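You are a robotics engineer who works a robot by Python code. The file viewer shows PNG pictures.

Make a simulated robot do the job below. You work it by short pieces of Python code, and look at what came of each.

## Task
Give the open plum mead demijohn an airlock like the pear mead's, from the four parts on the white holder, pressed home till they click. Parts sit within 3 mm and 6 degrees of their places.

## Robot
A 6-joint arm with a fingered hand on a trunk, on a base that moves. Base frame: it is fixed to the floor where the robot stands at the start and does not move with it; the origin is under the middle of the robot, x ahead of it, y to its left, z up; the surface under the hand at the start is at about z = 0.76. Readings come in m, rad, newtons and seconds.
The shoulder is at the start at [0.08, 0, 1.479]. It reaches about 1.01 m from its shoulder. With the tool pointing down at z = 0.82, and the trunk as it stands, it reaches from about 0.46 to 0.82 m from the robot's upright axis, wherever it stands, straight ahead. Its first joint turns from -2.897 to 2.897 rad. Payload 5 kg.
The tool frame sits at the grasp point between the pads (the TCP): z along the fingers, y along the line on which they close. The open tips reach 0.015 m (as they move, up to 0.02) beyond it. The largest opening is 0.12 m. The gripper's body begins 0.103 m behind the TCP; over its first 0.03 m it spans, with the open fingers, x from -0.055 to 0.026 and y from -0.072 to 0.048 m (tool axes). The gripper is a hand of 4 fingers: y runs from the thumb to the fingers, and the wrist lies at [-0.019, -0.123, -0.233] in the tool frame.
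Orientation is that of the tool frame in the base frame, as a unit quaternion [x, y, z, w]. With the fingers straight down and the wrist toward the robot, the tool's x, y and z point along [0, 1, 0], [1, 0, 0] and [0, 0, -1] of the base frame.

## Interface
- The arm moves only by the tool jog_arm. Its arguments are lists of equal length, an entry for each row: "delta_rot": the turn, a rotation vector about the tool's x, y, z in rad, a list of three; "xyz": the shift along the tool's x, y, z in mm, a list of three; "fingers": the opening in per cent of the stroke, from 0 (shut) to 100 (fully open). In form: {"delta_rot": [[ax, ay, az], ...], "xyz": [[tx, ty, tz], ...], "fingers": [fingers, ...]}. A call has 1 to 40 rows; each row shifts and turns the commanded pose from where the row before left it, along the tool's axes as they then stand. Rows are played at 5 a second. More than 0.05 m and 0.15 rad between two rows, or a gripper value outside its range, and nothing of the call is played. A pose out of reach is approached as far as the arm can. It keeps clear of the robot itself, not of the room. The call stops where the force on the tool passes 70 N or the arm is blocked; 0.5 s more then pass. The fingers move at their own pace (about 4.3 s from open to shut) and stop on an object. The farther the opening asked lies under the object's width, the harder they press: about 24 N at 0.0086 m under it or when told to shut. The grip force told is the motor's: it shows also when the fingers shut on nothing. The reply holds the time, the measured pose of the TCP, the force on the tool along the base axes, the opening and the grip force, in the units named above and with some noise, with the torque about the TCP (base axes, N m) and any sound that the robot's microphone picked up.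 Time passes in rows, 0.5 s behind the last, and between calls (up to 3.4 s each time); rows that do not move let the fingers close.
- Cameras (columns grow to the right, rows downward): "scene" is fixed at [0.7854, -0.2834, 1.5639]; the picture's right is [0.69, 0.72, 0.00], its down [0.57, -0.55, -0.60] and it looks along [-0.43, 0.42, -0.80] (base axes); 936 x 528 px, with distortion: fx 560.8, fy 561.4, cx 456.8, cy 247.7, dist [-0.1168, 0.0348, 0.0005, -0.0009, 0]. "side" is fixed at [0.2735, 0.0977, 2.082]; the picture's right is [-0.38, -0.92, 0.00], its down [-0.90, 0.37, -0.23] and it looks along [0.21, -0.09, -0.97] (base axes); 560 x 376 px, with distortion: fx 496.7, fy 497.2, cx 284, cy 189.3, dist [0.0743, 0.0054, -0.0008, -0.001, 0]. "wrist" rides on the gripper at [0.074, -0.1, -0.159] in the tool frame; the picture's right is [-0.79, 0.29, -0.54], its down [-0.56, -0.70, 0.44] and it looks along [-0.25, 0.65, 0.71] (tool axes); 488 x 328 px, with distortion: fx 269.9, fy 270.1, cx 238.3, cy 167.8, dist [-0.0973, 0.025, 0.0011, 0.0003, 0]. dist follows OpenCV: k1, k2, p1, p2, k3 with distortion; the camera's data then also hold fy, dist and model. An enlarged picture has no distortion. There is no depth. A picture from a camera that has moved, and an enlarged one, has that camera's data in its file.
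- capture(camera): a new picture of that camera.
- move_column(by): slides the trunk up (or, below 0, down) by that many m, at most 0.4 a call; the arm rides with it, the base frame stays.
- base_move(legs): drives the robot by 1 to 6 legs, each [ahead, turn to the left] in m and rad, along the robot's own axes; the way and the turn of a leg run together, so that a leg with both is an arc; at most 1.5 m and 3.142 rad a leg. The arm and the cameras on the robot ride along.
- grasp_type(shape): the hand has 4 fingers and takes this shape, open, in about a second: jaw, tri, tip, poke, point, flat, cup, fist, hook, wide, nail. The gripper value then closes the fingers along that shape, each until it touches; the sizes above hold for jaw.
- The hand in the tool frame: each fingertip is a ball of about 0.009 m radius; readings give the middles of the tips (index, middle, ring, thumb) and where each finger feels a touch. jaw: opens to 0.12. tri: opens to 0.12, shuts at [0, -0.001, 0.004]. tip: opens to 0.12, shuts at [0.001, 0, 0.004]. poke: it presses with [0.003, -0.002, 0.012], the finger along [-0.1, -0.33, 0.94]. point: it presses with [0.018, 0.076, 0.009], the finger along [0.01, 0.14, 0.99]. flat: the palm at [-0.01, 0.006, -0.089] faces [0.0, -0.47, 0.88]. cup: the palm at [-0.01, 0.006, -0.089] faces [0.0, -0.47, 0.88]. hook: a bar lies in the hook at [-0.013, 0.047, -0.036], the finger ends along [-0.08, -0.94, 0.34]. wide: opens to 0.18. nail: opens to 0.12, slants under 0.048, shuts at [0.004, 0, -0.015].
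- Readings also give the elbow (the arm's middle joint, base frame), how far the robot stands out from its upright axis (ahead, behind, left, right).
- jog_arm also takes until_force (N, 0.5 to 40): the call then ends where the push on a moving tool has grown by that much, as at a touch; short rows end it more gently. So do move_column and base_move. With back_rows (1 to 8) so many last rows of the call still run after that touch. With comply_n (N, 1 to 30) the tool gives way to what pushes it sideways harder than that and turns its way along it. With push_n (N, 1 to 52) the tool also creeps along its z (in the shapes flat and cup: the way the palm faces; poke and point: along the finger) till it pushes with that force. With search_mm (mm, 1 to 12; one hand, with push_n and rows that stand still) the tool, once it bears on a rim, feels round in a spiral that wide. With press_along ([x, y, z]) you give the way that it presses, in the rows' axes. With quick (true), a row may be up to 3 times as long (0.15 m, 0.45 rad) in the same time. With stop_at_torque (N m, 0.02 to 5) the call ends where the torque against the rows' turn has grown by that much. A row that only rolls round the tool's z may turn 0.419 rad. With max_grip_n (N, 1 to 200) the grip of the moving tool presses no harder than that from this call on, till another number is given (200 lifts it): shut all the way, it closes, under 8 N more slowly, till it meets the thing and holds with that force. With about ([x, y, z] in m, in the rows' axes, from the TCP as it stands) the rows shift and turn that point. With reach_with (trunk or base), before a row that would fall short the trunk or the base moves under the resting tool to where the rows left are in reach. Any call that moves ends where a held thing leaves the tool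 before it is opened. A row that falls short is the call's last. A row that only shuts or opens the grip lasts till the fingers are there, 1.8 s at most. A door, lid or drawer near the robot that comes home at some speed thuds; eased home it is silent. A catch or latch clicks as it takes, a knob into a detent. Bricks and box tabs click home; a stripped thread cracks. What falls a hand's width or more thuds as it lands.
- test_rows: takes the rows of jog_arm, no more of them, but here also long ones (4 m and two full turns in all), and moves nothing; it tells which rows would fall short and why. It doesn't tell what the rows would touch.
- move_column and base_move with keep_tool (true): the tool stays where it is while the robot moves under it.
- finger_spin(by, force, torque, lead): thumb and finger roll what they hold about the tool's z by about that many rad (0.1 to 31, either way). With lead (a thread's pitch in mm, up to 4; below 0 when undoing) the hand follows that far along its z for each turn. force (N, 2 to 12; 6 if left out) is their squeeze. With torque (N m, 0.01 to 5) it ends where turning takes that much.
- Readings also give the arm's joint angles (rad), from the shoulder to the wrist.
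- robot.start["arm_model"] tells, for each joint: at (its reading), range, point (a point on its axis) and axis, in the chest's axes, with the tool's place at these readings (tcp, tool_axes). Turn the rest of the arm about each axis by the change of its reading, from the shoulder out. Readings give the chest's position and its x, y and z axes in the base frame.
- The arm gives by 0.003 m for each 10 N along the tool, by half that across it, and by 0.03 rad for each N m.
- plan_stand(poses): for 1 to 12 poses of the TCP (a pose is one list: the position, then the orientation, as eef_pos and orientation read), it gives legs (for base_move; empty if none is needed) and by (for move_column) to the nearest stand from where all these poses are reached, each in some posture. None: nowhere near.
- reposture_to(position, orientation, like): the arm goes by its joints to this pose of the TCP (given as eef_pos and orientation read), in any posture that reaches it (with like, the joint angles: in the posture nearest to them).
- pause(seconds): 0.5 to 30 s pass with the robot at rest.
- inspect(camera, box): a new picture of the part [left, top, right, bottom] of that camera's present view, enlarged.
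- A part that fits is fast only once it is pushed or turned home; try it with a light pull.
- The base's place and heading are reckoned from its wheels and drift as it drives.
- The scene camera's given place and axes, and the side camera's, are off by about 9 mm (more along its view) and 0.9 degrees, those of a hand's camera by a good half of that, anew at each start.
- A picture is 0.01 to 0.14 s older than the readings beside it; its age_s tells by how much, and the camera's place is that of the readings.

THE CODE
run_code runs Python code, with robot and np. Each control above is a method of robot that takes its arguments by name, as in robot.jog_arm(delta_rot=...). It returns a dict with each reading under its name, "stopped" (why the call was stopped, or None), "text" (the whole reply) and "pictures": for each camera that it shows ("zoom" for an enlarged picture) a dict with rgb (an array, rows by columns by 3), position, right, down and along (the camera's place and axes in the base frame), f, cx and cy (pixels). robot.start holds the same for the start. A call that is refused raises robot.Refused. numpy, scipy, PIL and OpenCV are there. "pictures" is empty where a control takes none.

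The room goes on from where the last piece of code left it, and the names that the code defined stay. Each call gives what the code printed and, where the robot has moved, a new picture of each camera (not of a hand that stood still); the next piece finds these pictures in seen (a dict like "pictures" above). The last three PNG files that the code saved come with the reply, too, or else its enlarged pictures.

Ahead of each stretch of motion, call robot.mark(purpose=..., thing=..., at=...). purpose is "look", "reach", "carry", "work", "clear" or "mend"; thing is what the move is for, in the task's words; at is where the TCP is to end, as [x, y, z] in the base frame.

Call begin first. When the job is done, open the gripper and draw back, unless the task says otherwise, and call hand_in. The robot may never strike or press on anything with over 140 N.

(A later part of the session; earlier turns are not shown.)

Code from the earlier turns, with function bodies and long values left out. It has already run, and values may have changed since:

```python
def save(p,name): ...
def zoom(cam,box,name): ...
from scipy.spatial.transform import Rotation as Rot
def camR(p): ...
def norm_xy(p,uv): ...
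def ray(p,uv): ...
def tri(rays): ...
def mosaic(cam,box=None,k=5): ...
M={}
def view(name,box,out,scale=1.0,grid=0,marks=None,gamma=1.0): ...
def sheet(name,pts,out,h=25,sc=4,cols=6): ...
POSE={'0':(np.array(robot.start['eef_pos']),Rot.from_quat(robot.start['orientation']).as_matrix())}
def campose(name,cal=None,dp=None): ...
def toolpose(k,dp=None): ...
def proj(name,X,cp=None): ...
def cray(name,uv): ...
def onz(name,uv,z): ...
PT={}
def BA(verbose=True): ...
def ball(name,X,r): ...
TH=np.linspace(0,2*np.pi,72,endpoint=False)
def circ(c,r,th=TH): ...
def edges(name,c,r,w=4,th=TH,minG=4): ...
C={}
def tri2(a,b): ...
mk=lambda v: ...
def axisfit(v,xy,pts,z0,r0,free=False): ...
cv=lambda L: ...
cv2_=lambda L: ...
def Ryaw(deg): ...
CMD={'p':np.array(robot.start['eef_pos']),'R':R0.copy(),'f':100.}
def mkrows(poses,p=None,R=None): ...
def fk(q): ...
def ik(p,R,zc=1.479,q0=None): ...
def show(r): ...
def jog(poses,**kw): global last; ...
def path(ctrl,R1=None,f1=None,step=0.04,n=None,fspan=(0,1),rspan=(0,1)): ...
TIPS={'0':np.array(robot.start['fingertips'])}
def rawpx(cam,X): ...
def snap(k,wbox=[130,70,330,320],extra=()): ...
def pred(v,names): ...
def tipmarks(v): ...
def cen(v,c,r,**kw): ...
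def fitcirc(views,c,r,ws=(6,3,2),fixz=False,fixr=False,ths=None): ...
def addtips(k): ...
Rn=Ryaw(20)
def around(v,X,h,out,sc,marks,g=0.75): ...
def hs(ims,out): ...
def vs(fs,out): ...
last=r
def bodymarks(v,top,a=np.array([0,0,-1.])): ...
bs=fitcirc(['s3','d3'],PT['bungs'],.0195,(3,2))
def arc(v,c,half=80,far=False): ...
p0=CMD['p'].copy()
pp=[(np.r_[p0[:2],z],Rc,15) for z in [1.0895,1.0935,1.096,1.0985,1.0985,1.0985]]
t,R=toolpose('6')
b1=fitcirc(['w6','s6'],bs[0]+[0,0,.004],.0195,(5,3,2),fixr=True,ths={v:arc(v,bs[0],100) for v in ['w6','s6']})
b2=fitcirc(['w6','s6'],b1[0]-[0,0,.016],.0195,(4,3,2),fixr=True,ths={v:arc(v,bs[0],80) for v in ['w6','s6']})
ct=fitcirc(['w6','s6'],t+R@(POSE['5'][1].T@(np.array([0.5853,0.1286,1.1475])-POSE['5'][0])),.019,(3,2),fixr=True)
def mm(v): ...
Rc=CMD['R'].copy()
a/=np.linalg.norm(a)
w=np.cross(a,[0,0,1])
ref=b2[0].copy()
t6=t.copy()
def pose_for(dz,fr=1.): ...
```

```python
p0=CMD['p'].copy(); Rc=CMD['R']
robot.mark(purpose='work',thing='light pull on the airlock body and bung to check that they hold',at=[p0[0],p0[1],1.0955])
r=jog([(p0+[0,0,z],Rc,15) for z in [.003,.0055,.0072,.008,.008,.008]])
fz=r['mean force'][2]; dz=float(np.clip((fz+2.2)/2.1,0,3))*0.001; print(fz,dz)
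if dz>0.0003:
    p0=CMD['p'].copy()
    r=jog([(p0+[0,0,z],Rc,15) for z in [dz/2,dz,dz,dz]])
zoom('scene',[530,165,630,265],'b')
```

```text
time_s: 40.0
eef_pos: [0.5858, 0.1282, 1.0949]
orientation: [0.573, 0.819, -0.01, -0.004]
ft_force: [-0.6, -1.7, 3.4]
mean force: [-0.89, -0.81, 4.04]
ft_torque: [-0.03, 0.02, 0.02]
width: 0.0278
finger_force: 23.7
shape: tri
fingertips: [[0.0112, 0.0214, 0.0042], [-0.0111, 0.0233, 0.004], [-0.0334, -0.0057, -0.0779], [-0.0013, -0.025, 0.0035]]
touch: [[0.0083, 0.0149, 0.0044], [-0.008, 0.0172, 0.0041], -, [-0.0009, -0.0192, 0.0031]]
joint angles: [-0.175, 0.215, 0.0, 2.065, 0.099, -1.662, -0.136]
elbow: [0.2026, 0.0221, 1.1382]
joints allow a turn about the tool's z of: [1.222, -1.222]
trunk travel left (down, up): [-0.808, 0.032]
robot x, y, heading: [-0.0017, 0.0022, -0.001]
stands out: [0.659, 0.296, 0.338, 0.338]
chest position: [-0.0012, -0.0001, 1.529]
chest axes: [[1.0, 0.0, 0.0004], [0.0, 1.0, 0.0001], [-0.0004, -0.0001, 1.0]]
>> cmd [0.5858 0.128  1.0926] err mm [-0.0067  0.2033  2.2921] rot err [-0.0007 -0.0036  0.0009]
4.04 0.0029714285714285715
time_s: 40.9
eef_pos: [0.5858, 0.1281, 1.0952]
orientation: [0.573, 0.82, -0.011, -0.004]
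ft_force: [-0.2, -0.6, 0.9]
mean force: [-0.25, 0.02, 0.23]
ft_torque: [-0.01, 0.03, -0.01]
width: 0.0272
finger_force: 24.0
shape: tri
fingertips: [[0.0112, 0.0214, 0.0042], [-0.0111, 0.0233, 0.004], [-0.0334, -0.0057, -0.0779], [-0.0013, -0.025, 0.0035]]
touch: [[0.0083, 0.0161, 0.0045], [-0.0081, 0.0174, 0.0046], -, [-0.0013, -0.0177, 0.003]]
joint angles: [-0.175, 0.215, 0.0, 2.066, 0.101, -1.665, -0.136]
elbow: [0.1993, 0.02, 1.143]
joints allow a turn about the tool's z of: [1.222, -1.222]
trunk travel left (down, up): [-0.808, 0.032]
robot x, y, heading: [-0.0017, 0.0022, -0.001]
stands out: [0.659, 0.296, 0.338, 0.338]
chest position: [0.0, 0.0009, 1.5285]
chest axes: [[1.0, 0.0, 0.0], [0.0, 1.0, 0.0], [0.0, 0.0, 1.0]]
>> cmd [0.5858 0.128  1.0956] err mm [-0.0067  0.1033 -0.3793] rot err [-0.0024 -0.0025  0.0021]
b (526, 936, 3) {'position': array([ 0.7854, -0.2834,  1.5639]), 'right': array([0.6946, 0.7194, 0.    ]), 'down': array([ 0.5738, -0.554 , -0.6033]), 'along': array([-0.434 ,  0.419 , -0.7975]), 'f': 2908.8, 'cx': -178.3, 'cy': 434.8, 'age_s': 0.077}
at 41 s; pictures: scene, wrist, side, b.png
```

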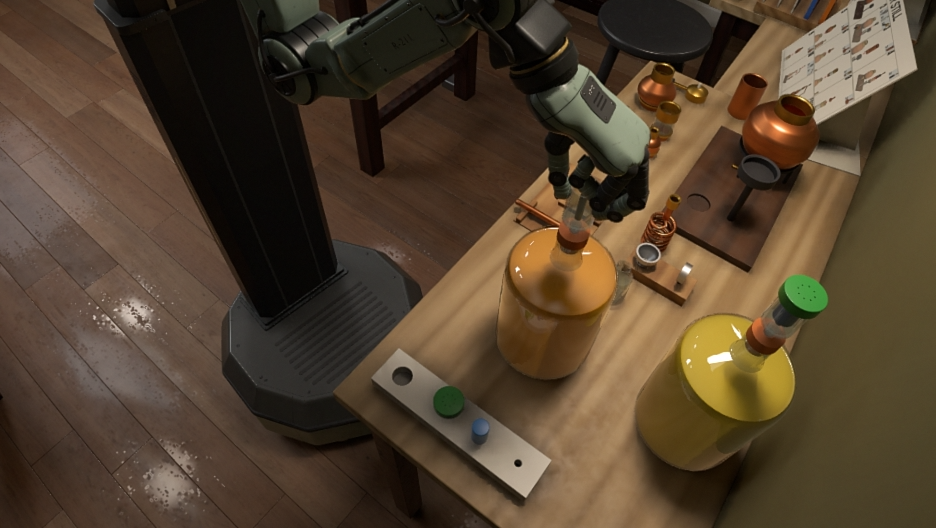

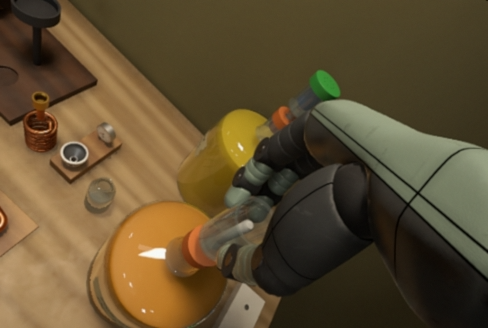

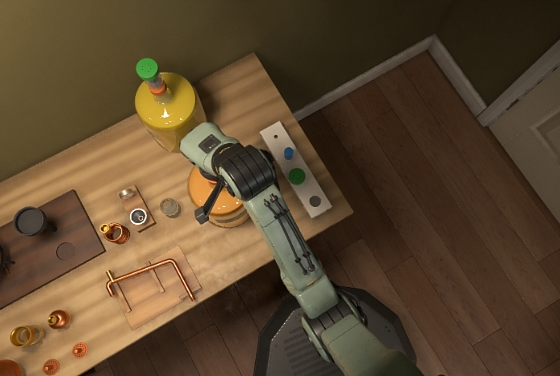

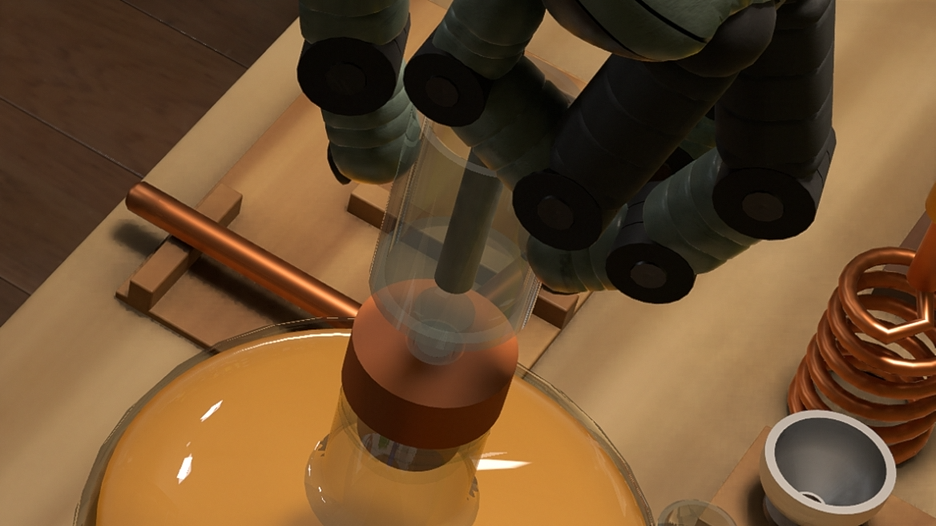

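```python
p0=CMD['p'].copy()
r=jog([(p0+[0,0,z],Rc,15) for z in [.0006,.0011,.0011,.0011]])
zoom('scene',[530,165,630,265],'b')
```

```text
time_s: 41.8
eef_pos: [0.5858, 0.1281, 1.0953]
orientation: [0.573, 0.82, -0.011, -0.004]
ft_force: [-0.1, 0.1, -2.5]
mean force: [-0.19, 0.14, -1.96]
ft_torque: [-0.01, 0.02, 0.02]
width: 0.0273
finger_force: 23.9
shape: tri
fingertips: [[0.012, 0.0209, 0.0045], [-0.0111, 0.0233, 0.004], [-0.0334, -0.0057, -0.0779], [-0.0013, -0.025, 0.0035]]
touch: [[0.0077, 0.0167, 0.0051], [-0.0078, 0.017, 0.0044], -, [-0.0003, -0.0181, 0.0032]]
joint angles: [-0.175, 0.215, 0.0, 2.066, 0.101, -1.667, -0.136]
elbow: [0.1993, 0.02, 1.143]
joints allow a turn about the tool's z of: [1.222, -1.047]
trunk travel left (down, up): [-0.808, 0.032]
robot x, y, heading: [-0.0017, 0.0022, -0.001]
stands out: [0.659, 0.296, 0.338, 0.338]
chest position: [0.0003, 0.001, 1.5285]
chest axes: [[1.0, 0.0, -0.0002], [0.0, 1.0, 0.0], [0.0002, 0.0, 1.0]]
>> cmd [0.5858 0.128  1.0967] err mm [-0.0067  0.1033 -1.3793] rot err [-0.0024 -0.0025  0.0021]
b (526, 936, 3) {'position': array([ 0.7854, -0.2834,  1.5639]), 'right': array([0.6946, 0.7194, 0.    ]), 'down': array([ 0.5738, -0.554 , -0.6033]), 'along': array([-0.434 ,  0.419 , -0.7975]), 'f': 2908.8, 'cx': -178.3, 'cy': 434.8, 'age_s': 0.113}
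at 42 s; pictures: scene, wrist, side, b.png
```

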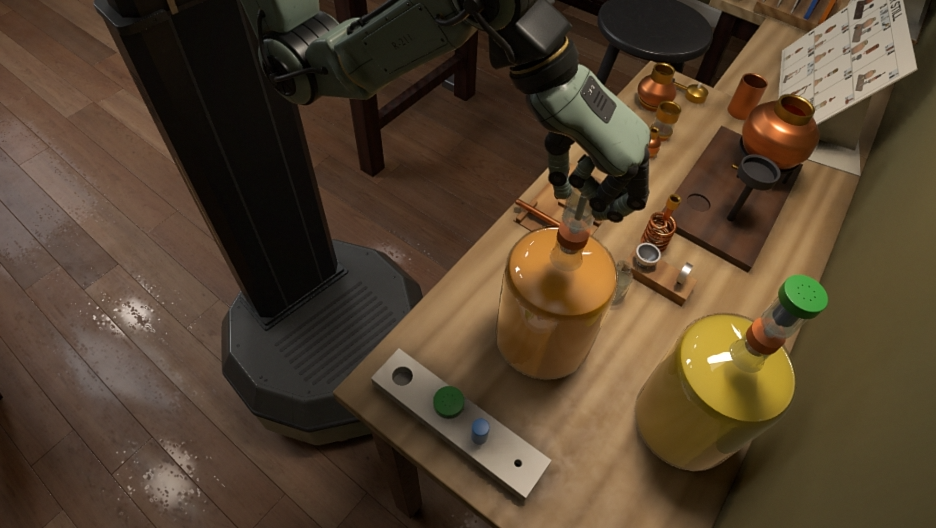

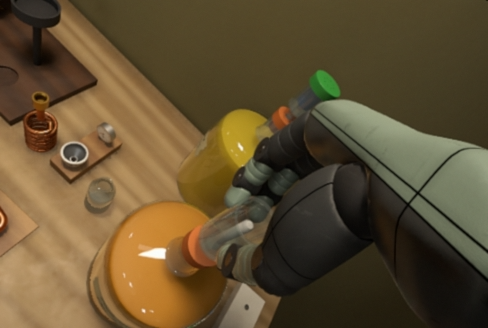

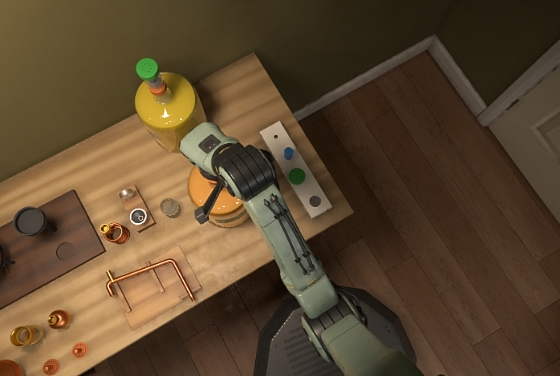

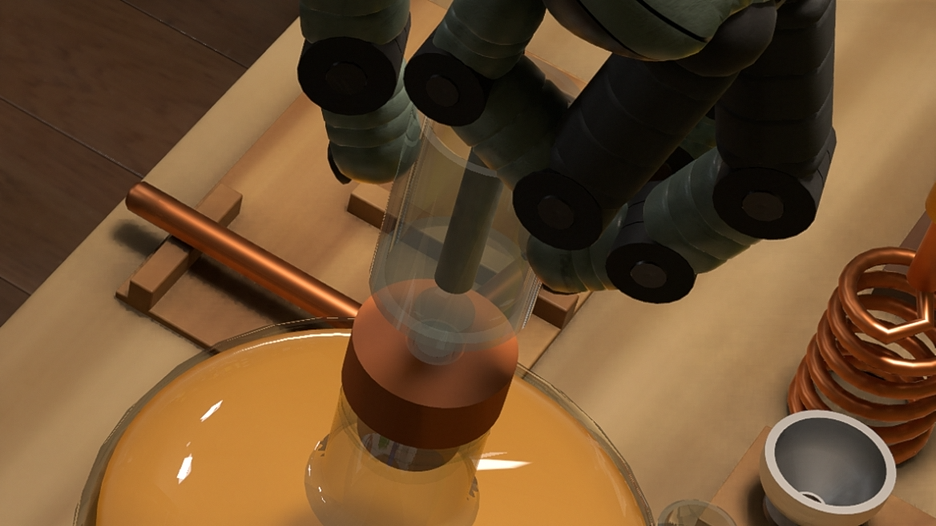

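```python
p0=CMD['p'].copy()-[0,0,0.001]
robot.mark(purpose='clear',thing='clear airlock body on the plum mead demijohn',at=(p0+[0,0,0.04]).tolist())
r=jog([(p0,Rc,22),(p0,Rc,44)])
CMD['p']=np.array(r['eef_pos'])+[0,0,0.0005]
C['bell']=fitcirc(['s0','d0'],PT['bell'],.0116,(3,2)); C['lid']=fitcirc(['s0','d0'],PT['lid'],.0221,(3,2)); print(C['bell'],C['lid'])
g=np.r_[C['bell'][0][:2],0.8245]-Rn@[0,0.0008,0]
robot.mark(purpose='reach',thing='blue airlock bell on the white holder',at=g.tolist())
gc=g+[0.0,0.0003,0.0007]; p0=CMD['p'].copy()
pp=path([p0+[0,0,0.03],p0+[0,0,0.055],p0+[0.003,-0.015,0.066],[0.62,-0.01,1.13],[gc[0],gc[1],1.03],[gc[0],gc[1],0.93],[gc[0],gc[1],0.87],gc],Rn,36,step=0.04,fspan=(0.4,0.6))
print(np.array([p[0] for p in pp]))
r=jog(pp)
snap('7',extra=[C['neck'][0]+[0,0,0.11]])
t,R=toolpose('7'); bl=fitcirc(['w7'],C['bell'][0],.0116,(6,3,2),fixz=True); print('bell in tool',R.T@(C['bell'][0]-t),R.T@(bl[0]-t),bl)
bs2=fitcirc(['s7','d7'],bs[0],.0195,(3,2),fixr=True); print('seated bung',bs2)
cs=fitcirc(['s7','d7'],bs[0]+[0,0,.0785],.019,(3,2),fixr=True); print('seated body',cs)
def mm(v): return [(proj(v,circ(c[0],c[1],TH[::2])),(0,255,0)) for c in (bs2,cs)]
hs([around('w7',t-[0,0,.015],220,None,1.7,mk('w7')),around('s7',bs[0]+[0,0,.04],170,None,2.3,mm('s7'))],'a.png')
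```

```text
time_s: 43.4
eef_pos: [0.585, 0.13, 1.0957]
orientation: [0.573, 0.82, -0.011, -0.004]
ft_force: [0.1, -0.3, 0.4]
ft_torque: [0.0, -0.02, -0.02]
width: 0.0527
finger_force: 0.1
shape: tri
fingertips: [[0.0105, 0.0352, 0.0054], [-0.0113, 0.0364, 0.0046], [-0.0339, -0.0078, -0.0668], [-0.0002, -0.0371, 0.0034]]
joint angles: [-0.176, 0.213, 0.0, 2.068, 0.099, -1.665, -0.134]
elbow: [0.2036, 0.0222, 1.1393]
joints allow a turn about the tool's z of: [1.222, -1.222]
trunk travel left (down, up): [-0.808, 0.032]
robot x, y, heading: [-0.0017, 0.0022, -0.001]
stands out: [0.667, 0.296, 0.338, 0.338]
chest position: [0.0, 0.0009, 1.5286]
chest axes: [[1.0, 0.0001, 0.0], [-0.0001, 1.0, 0.0], [0.0, 0.0, 1.0]]
>> cmd [0.5858 0.128  1.0957] err mm [-0.8067  2.0033  0.0207] rot err [-0.0024 -0.0025  0.0021]
(array([ 0.634 , -0.0692,  0.8253]), 0.01163, 0.177, 140) (array([ 0.5696, -0.0672,  0.7989]), 0.02211, 0.144, 136)
[[ 0.585   0.13    1.0999]
 [ 0.585   0.13    1.1104]
 [ 0.585   0.1298  1.1271]
 [ 0.5856  0.1268  1.1488]
 [ 0.5911  0.1038  1.1559]
 [ 0.5983  0.0748  1.1506]
 [ 0.6062  0.0438  1.141 ]
 [ 0.6141  0.0123  1.1261]
 [ 0.6211 -0.0166  1.1038]
 [ 0.6266 -0.0397  1.0742]
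 [ 0.6303 -0.056   1.0401]
 [ 0.6324 -0.0651  1.0041]
 [ 0.6331 -0.0686  0.9685]
 [ 0.6333 -0.0691  0.9351]
 [ 0.6333 -0.0691  0.9047]
 [ 0.6333 -0.0691  0.8781]
 [ 0.6333 -0.0691  0.8561]
 [ 0.6333 -0.0691  0.8394]
 [ 0.6333 -0.0691  0.8289]
 [ 0.6333 -0.0691  0.8252]]
time_s: 47.8
eef_pos: [0.632, -0.0728, 0.8227]
orientation: [0.571, 0.821, -0.002, -0.001]
ft_force: [0.8, 0.4, 0.0]
ft_torque: [-0.03, 0.01, 0.0]
width: 0.0431
finger_force: 0.1
shape: tri
fingertips: [[0.0105, 0.0306, 0.0034], [-0.0108, 0.03, 0.0049], [-0.0331, -0.0078, -0.0652], [0.0003, -0.0321, 0.0034]]
joint angles: [0.286, 0.234, 0.0, 1.204, 0.456, -0.949, -0.817]
elbow: [0.2068, -0.0373, 1.1406]
joints allow a turn about the tool's z of: [2.269, -1.047]
trunk travel left (down, up): [-0.808, 0.032]
robot x, y, heading: [-0.0017, 0.0022, -0.001]
stands out: [0.71, 0.296, 0.338, 0.338]
chest position: [0.0, 0.0009, 1.5286]
chest axes: [[1.0, 0.0, 0.0], [0.0, 1.0, 0.0], [0.0, 0.0, 1.0]]
>> cmd [ 0.6333 -0.0691  0.8252] err mm [-1.2506 -3.6536 -2.5   ] rot err [-0.0021  0.0039  0.0063]
bell in tool [ 0.0027  0.0031 -0.0026] [ 0.0034  0.0026 -0.0026] (array([ 0.6333, -0.0687,  0.8253]), 0.01181, 0.058, 60)
seated bung (array([0.5857, 0.1279, 1.0364]), 0.0195, 0.073, 128)
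seated body (array([0.5857, 0.1279, 1.1146]), 0.019, 0.074, 127)
at 48 s; pictures: scene, wrist, side, a.png
```

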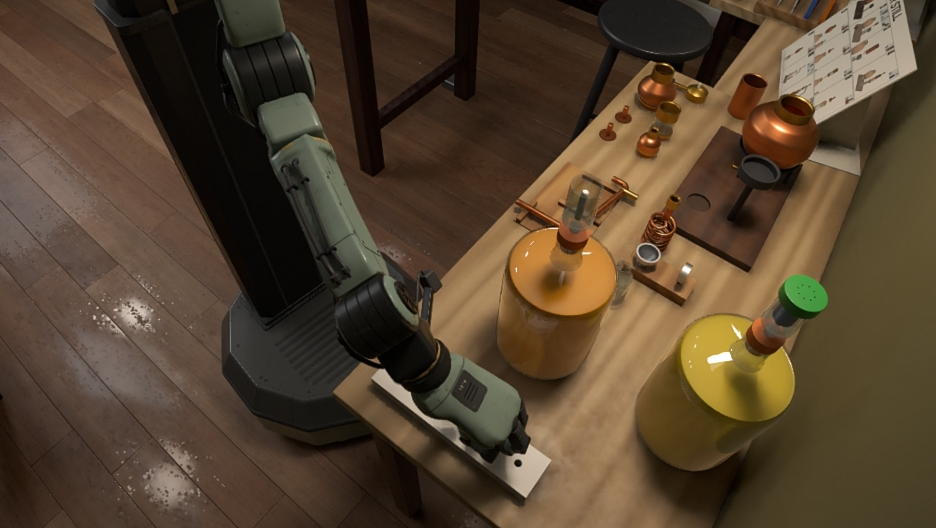

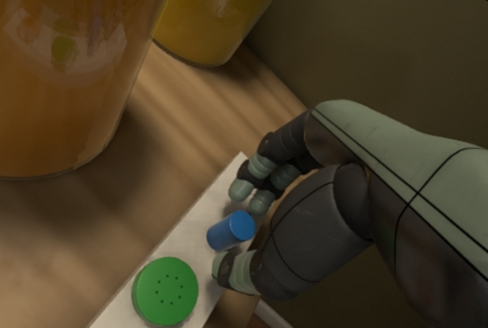

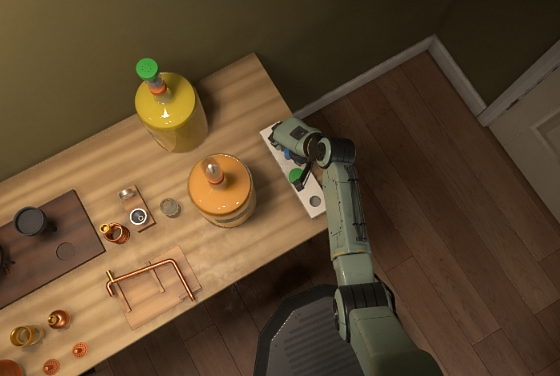

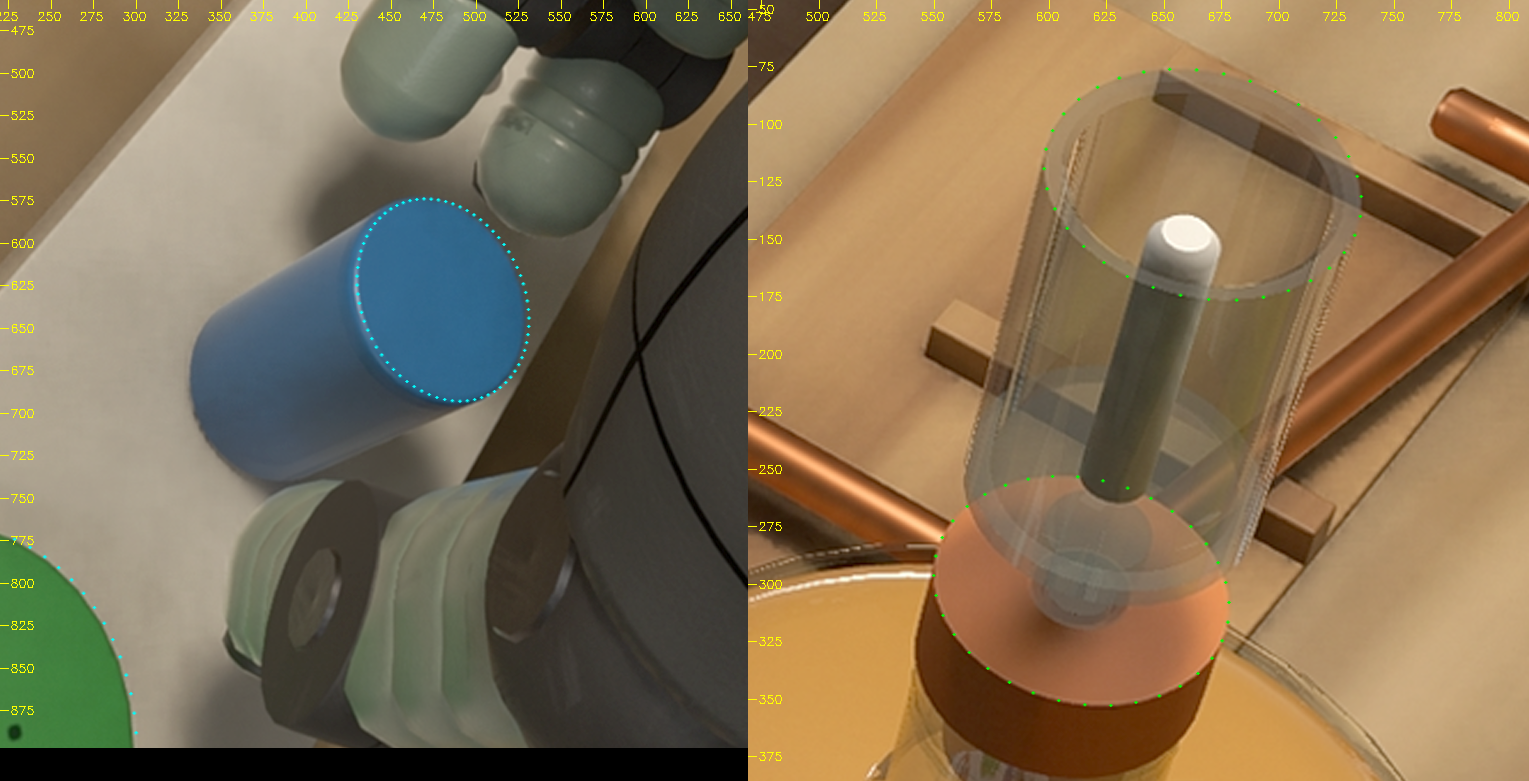

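```python
CMD['p']=t.copy(); bellc=np.array([0.6335,-0.0688,0.8253])
g=bellc-Rn@[0,0.0005,-0.0012]
r=jog([((t+g)/2,Rn,32),(g,Rn,28)])
e=Rn.T@(bellc-np.array(r['eef_pos'])); print(e)
if abs(e[0])<0.0016 and abs(e[1]-0.0005)<0.0018:
    r=jog([(g,Rn,4)],max_grip_n=9)
zoom('wrist',[170,150,320,280],'a')
```

```text
time_s: 48.7
eef_pos: [0.6346, -0.0659, 0.8251]
orientation: [0.571, 0.821, -0.002, -0.001]
ft_force: [0.8, -0.2, 0.3]
ft_torque: [-0.02, -0.01, 0.04]
width: 0.0337
finger_force: 0.1
shape: tri
fingertips: [[0.0113, 0.0239, 0.0036], [-0.011, 0.023, 0.0027], [-0.0334, -0.0078, -0.0673], [-0.0001, -0.0201, 0.0024]]
joint angles: [0.276, 0.234, 0.0, 1.208, 0.447, -0.949, -0.803]
elbow: [0.2051, -0.0339, 1.1405]
joints allow a turn about the tool's z of: [2.269, -1.047]
trunk travel left (down, up): [-0.808, 0.032]
robot x, y, heading: [-0.0017, 0.0022, -0.001]
stands out: [0.709, 0.296, 0.338, 0.338]
chest position: [0.0001, 0.0008, 1.5286]
chest axes: [[1.0, 0.0, -0.0001], [0.0, 1.0, 0.0001], [0.0001, -0.0001, 1.0]]
>> cmd [ 0.633  -0.069   0.8241] err mm [1.5698 3.071  1.    ] rot err [-0.0021  0.0039  0.0063]
[-0.0023 -0.002  -0.0002]
a (327, 488, 3) {'position': array([ 0.5134, -0.0327,  0.9852]), 'right': array([ 0.5476, -0.6379,  0.5416]), 'down': array([-0.4642, -0.77  , -0.4376]), 'along': array([ 0.6962, -0.0118, -0.7177]), 'f': 665.8, 'cx': 226.8, 'cy': 44.4, 'age_s': 0.027}
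at 49 s; pictures: scene, wrist, side, a.png
```

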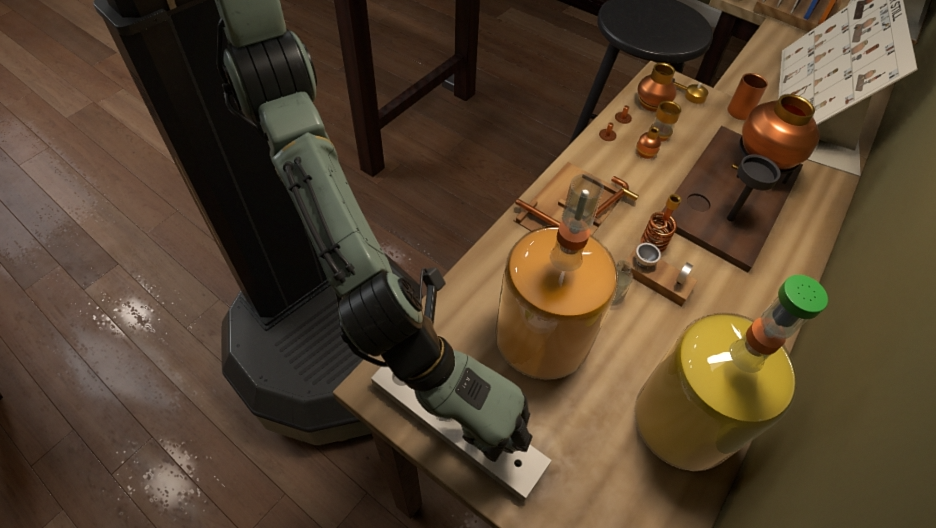

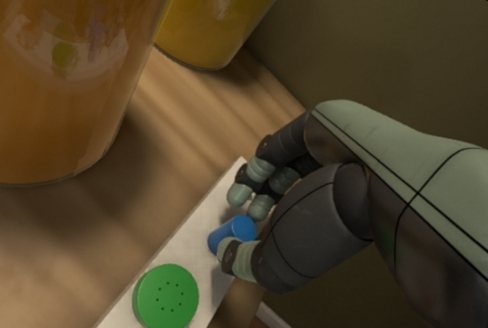

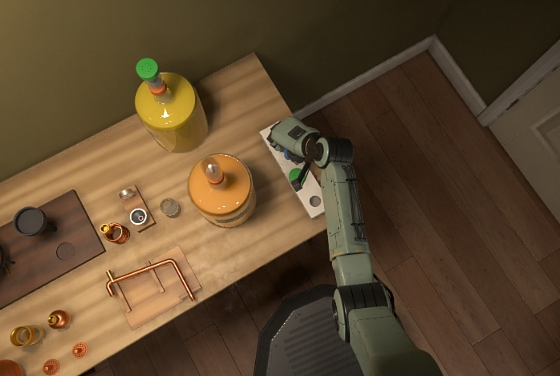

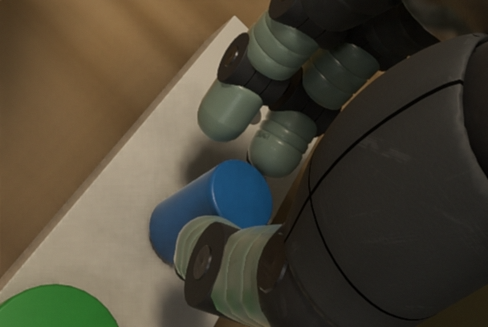

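```python
snap('8'); t,R=toolpose('8')
bl=fitcirc(['w8'],bellc,.0118,(8,4,2),fixz=True,fixr=True); print(bl,R.T@(bl[0]-t))
bb=fitcirc(['w8'],bellc-[0,0,.0405],.0119,(8,4,2),fixz=True,fixr=True,ths={'w8':arc('w8',bellc,85)}); print(bb,R.T@(bb[0]-t))
ld=fitcirc(['w8'],C['lid'][0],.0221,(8,4,2),fixz=True,fixr=True); print(ld,C['lid'][0])
around('w8',t,220,'a.png',2,mk('w8')+tipmarks('w8')+[(proj('w8',circ(c[0],c[1],TH[::2])),(0,255,0)) for c in (bl,bb)])
```

```text
(array([ 0.6322, -0.0698,  0.8253]), 0.0118, 0.042, 46) [-0.0028 -0.0036 -0.0002]
(array([ 0.6331, -0.0705,  0.7848]), 0.0119, 0.117, 31) [-0.0038 -0.0029  0.0403]
(array([ 0.5685, -0.068 ,  0.7989]), 0.0221, 0.045, 39) [ 0.5696 -0.0672  0.7989]
at 49 s; pictures: a.png
```

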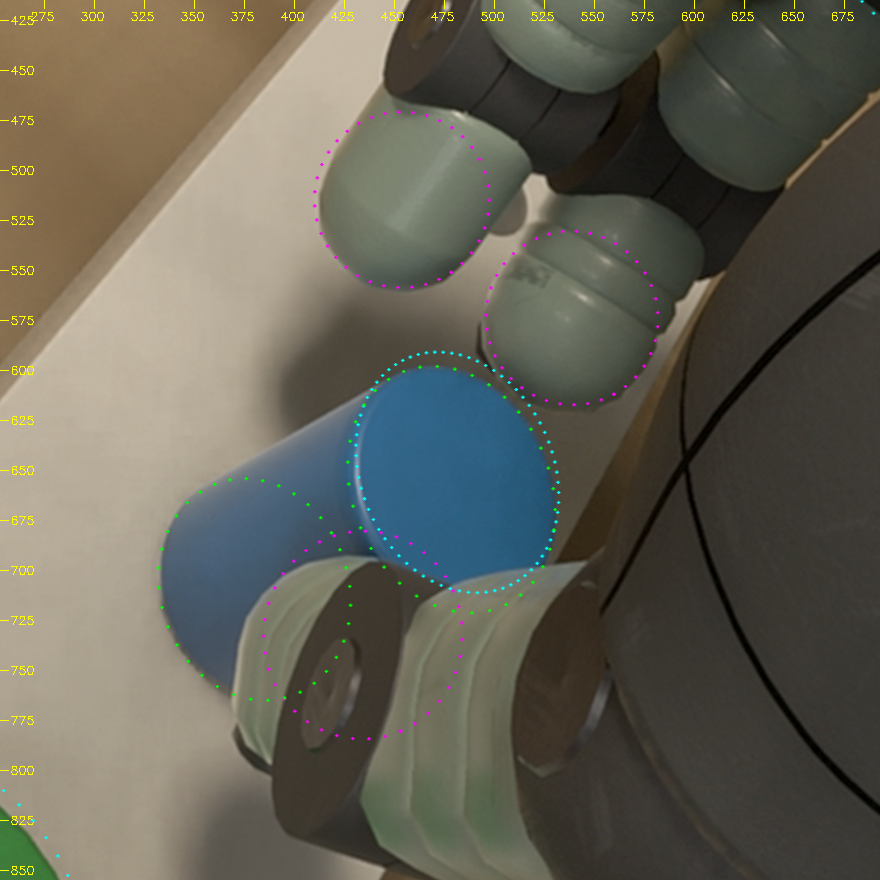

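```python
p0=CMD['p'].copy(); d=Rn@[-0.0025,-0.0030,0.0008]
r=jog([(p0+d/2,Rn,28),(p0+d,Rn,28)])
POSE['9']=(np.array(last['eef_pos']),Rot.from_quat(last['orientation']).as_matrix()); TIPS['9']=np.array(last['fingertips']); M['w9']=mosaic('wrist',[170,150,320,280],4); t,R=toolpose('9')
bl=fitcirc(['w9'],bellc,.0118,(8,4,2),fixz=True,fixr=True); e=R.T@(bl[0]-t); print(bl,e)
if abs(e[0])<0.0016 and abs(e[1])<0.002:
    r=jog([(CMD['p'],Rn,4)],max_grip_n=9)
zoom('wrist',[170,150,320,280],'a')
```

```text
time_s: 49.7
eef_pos: [0.6333, -0.0695, 0.8236]
orientation: [0.571, 0.821, -0.002, 0.0]
ft_force: [0.2, 0.0, 0.2]
ft_torque: [-0.01, -0.01, 0.02]
width: 0.034
finger_force: 0.0
shape: tri
fingertips: [[0.0114, 0.0261, 0.0056], [-0.0108, 0.0259, 0.0043], [-0.0328, -0.0085, -0.0653], [-0.0008, -0.0271, 0.0036]]
joint angles: [0.286, 0.23, 0.0, 1.21, 0.454, -0.951, -0.815]
elbow: [0.2054, -0.037, 1.1416]
joints allow a turn about the tool's z of: [2.269, -1.047]
trunk travel left (down, up): [-0.808, 0.032]
robot x, y, heading: [-0.0017, 0.0022, -0.001]
stands out: [0.707, 0.296, 0.338, 0.338]
chest position: [0.0002, 0.0007, 1.5286]
chest axes: [[1.0, 0.0, -0.0001], [0.0, 1.0, 0.0001], [0.0001, -0.0001, 1.0]]
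>> cmd [ 0.6311 -0.0723  0.8233] err mm [2.2339 2.8463 0.3   ] rot err [-0.0033  0.0023  0.0063]
(array([ 0.6319, -0.0698,  0.8253]), 0.0118, 0.083, 63) [ 0.0002 -0.0015 -0.0017]
time_s: 51.0
eef_pos: [0.633, -0.0694, 0.8235]
orientation: [0.571, 0.821, -0.002, -0.001]
ft_force: [-0.2, -0.1, 0.2]
mean force: [0.39, 0.05, 0.19]
ft_torque: [-0.01, -0.01, -0.03]
width: 0.0178
finger_force: 9.0
shape: tri
fingertips: [[0.011, 0.0146, 0.0052], [-0.011, 0.0166, 0.004], [-0.0328, -0.0074, -0.071], [0.0002, -0.0186, 0.0025]]
touch: [[0.007, 0.0101, 0.0044], [-0.0085, 0.0113, 0.0029], -, [-0.0003, -0.0103, 0.0032]]
joint angles: [0.284, 0.23, 0.0, 1.21, 0.454, -0.953, -0.813]
elbow: [0.2054, -0.037, 1.1416]
joints allow a turn about the tool's z of: [2.269, -1.047]
trunk travel left (down, up): [-0.808, 0.032]
robot x, y, heading: [-0.0017, 0.0022, -0.001]
stands out: [0.7, 0.296, 0.338, 0.338]
chest position: [0.0, 0.0009, 1.5286]
chest axes: [[1.0, 0.0, 0.0], [0.0, 1.0, 0.0], [0.0, 0.0, 1.0]]
>> cmd [ 0.6311 -0.0723  0.8233] err mm [1.9339 2.9463 0.2   ] rot err [-0.0021  0.0039  0.0063]
a (327, 488, 3) {'position': array([ 0.5103, -0.0363,  0.9845]), 'right': array([ 0.5466, -0.6388,  0.5413]), 'down': array([-0.4644, -0.7692, -0.4389]), 'along': array([ 0.6968, -0.0114, -0.7172]), 'f': 665.8, 'cx': 226.8, 'cy': 44.4, 'age_s': 0.042}
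at 51 s; pictures: scene, wrist, side, a.png
```

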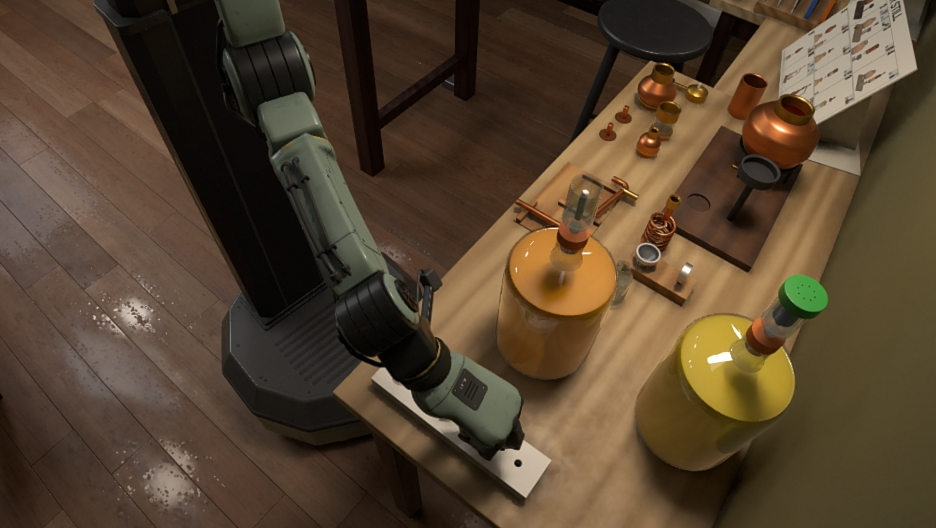

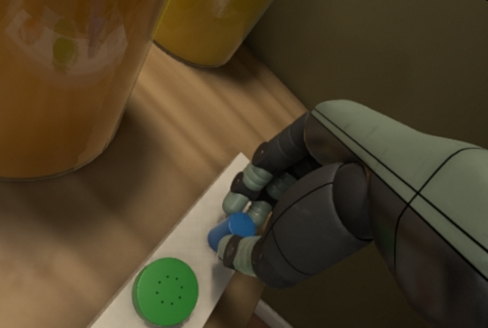

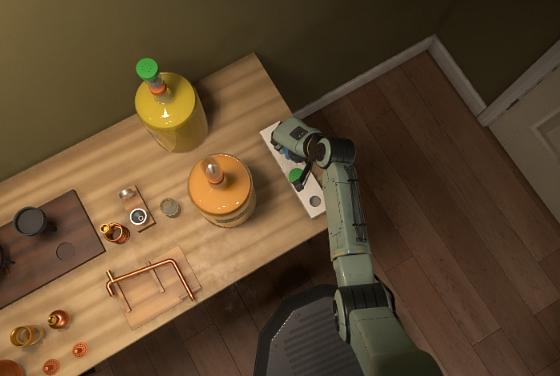

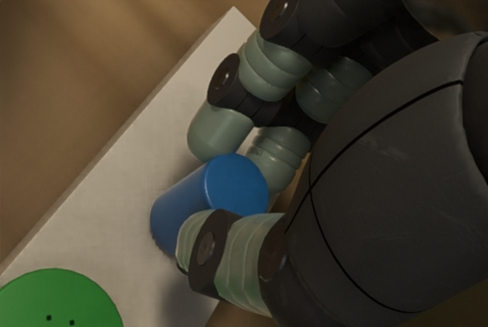

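```python
CMD['p']=np.array([0.6328,-0.0695,0.8243])
ax=np.array([0.5857,0.1279])
hov=np.r_[ax,1.163]+[-0.0005,-0.0007,0]
robot.mark(purpose='carry',thing='blue airlock bell over the tube of the clear body',at=hov.tolist())
p0=CMD['p'].copy()
pp=path([p0+[0,0,0.07],p0+[0,0,0.15],p0+[0,0,0.27],[0.618,-0.01,1.185],[hov[0]+0.002,hov[1]-0.008,1.192],hov],Rn,step=0.036)
print(np.array([p[0] for p in pp])); print(robot.test_rows(**mkrows(pp))['text'])
r=jog(pp)
snap('10'); t,R=toolpose('10')
top=t+R@[0,-0.001,-0.0018]
def mm(v): return [(proj(v,circ(c[0],c[1],TH[::2])),(0,255,0)) for c in ((top,.0118),(top-[0,0,.0405],.0119))]+[(proj(v,circ(cs[0],cs[1],TH[::2])),(0,255,255))]
hs([around('w10',t-[0,0,.035],200,None,1.95,mm('w10')),around('s10',t-[0,0,.035],150,None,2.6,mm('s10'))],'a.png')
```

```text
[[ 0.6328 -0.0695  0.8274]
 [ 0.6328 -0.0695  0.8362]
 [ 0.6328 -0.0695  0.8501]
 [ 0.6328 -0.0695  0.8687]
 [ 0.6328 -0.0695  0.8912]
 [ 0.6328 -0.0695  0.9172]
 [ 0.6328 -0.0695  0.9461]
 [ 0.6328 -0.0695  0.9772]
 [ 0.6327 -0.0692  1.0101]
 [ 0.6323 -0.0675  1.0441]
 [ 0.631  -0.0624  1.0783]
 [ 0.6284 -0.0518  1.111 ]
 [ 0.624  -0.0339  1.1395]
 [ 0.6181 -0.0095  1.1605]
 [ 0.6114  0.0179  1.1737]
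 [ 0.6049  0.045   1.1811]
 [ 0.5989  0.07    1.1843]
 [ 0.5937  0.092   1.1839]
 [ 0.5895  0.1095  1.1799]
 [ 0.5867  0.1212  1.1729]
 [ 0.5855  0.1262  1.1659]
 [ 0.5852  0.1272  1.163 ]]
every row is in reach
fingertips at the last pose, as now bent (base frame): [[0.595, 0.143, 1.159], [0.604, 0.123, 1.16], [0.588, 0.093, 1.235], [0.568, 0.121, 1.161]]
time_s: 55.8
eef_pos: [0.584, 0.1277, 1.1647]
orientation: [0.571, 0.821, 0.0, 0.0]
ft_force: [0.0, 0.6, 0.2]
ft_torque: [0.03, 0.0, 0.02]
width: 0.0158
finger_force: 8.8
shape: tri
fingertips: [[0.0112, 0.0167, 0.0045], [-0.011, 0.0166, 0.004], [-0.0325, -0.005, -0.078], [0.0006, -0.0176, 0.0027]]
touch: [[0.0069, 0.0099, 0.0059], [-0.0072, 0.0105, 0.0026], -, [-0.0004, -0.0114, 0.0031]]
joint angles: [-0.166, 0.312, 0.0, 2.168, 0.117, -1.841, -0.119]
elbow: [0.2409, 0.0291, 1.1533]
joints allow a turn about the tool's z of: [0.873, -0.873]
trunk travel left (down, up): [-0.808, 0.032]
robot x, y, heading: [-0.0017, 0.0022, -0.001]
stands out: [0.653, 0.296, 0.338, 0.338]
chest position: [0.0002, 0.0011, 1.5286]
chest axes: [[1.0, 0.0, -0.0001], [0.0, 1.0, -0.0001], [0.0001, 0.0001, 1.0]]
>> cmd [0.5852 0.1272 1.163 ] err mm [-1.2  0.5  1.7] rot err [0.     0.     0.0063]
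at 56 s; pictures: scene, wrist, side, a.png
```

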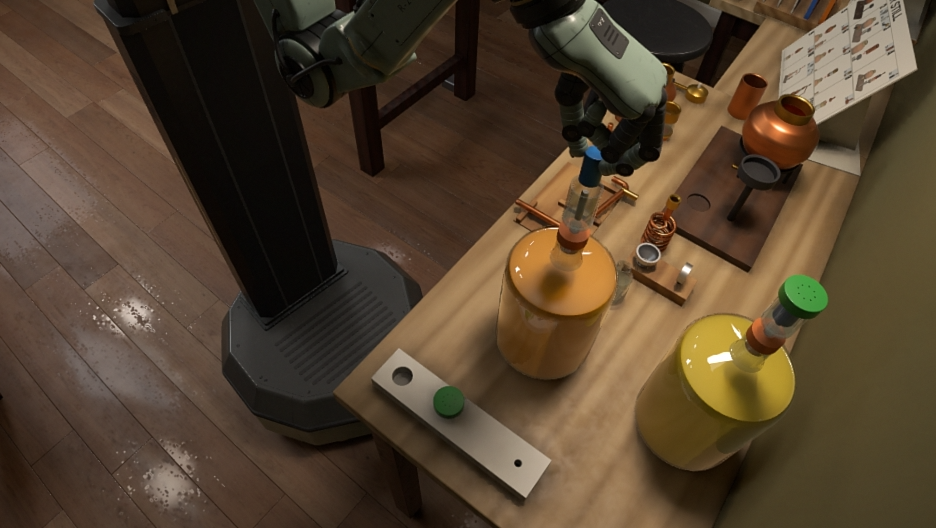

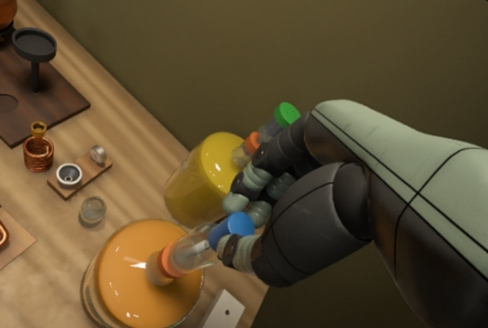

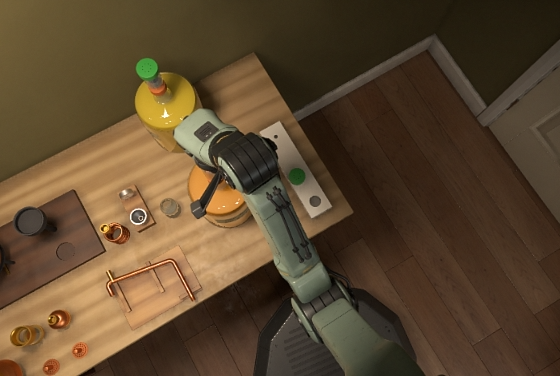

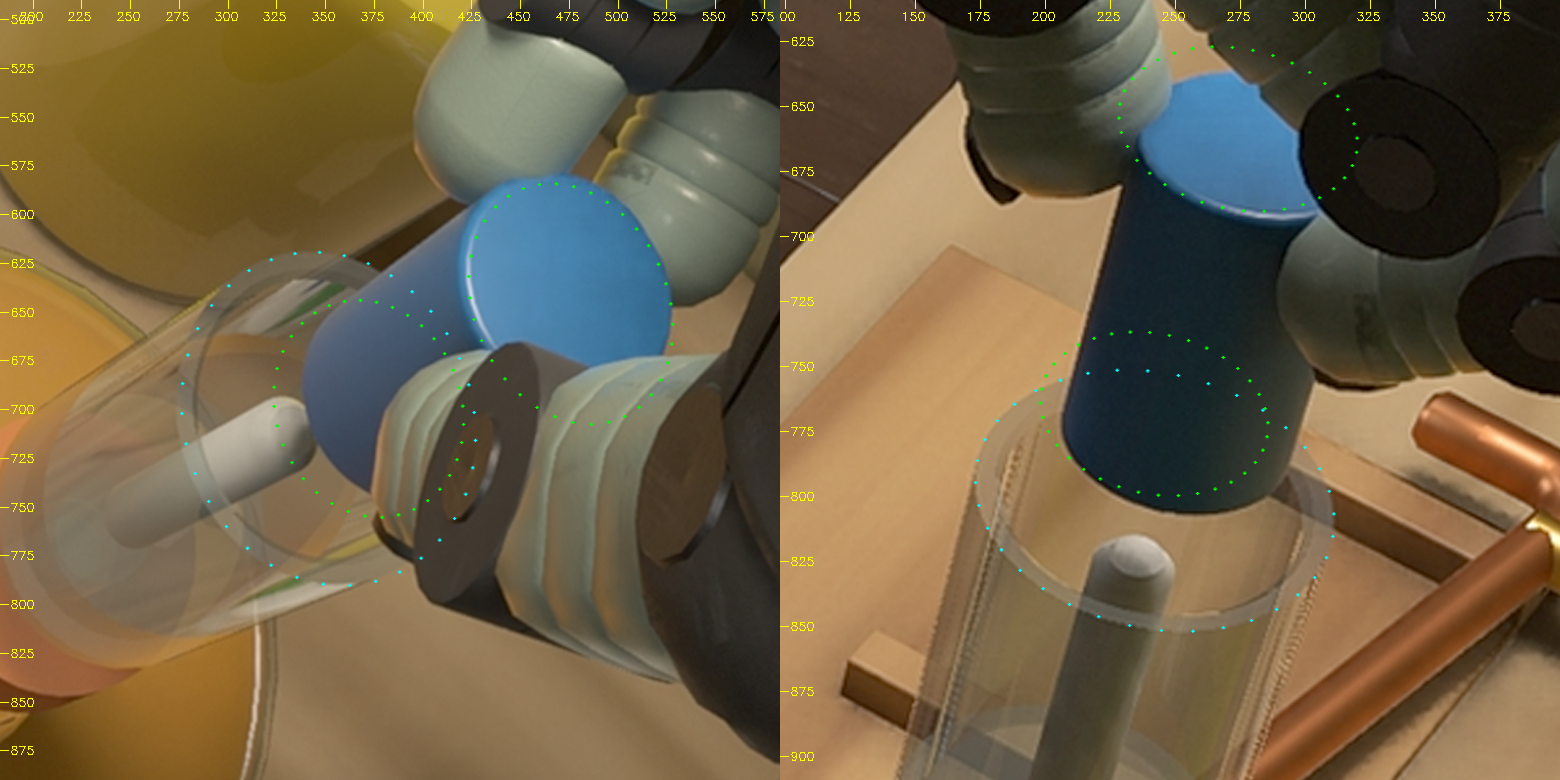

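```python
V=['w10','s10']
t0_=tri([cray('w10',(473,641)),cray('s10',(279,666))]); b0_=tri([cray('w10',(388,695)),cray('s10',(250,775))]); print(t0_,b0_)
lt=fitcirc(V,t0_[0],.0117,(5,3,2),fixr=True); print('top',lt)
lb=fitcirc(V,b0_[0],.0119,(6,3,2),fixr=True,ths={v:arc(v,b0_[0],80) for v in V}); print('bot',lb, np.linalg.norm(lt[0]-lb[0]))
print('rim',fitcirc(V,cs[0],.019,(3,2),fixr=True))
def mm(v): return [(proj(v,circ(c[0],c[1],TH[::2])),(0,255,0)) for c in (lt,lb)]+[(proj(v,circ(cs[0],cs[1],TH[::2])),(0,255,255))]
hs([around('w10',t-[0,0,.025],150,None,2.6,mm('w10')),around('s10',t-[0,0,.03],130,None,3,mm('s10'))],'a.png')
```

```text
(array([0.5846, 0.1279, 1.1644]), [np.float64(0.0001884838913472432), np.float64(0.00018848389134727502)]) (array([0.5864, 0.1258, 1.1266]), [np.float64(0.0004422636096022478), np.float64(0.0004422636096021629)])
top (array([0.5855, 0.1285, 1.1645]), 0.0117, 0.146, 61)
bot (array([0.5865, 0.1262, 1.1265]), 0.0119, 0.089, 71) 0.03805024343820991
rim (array([0.5854, 0.1283, 1.1141]), 0.019, 0.036, 97)
at 56 s; pictures: a.png
```

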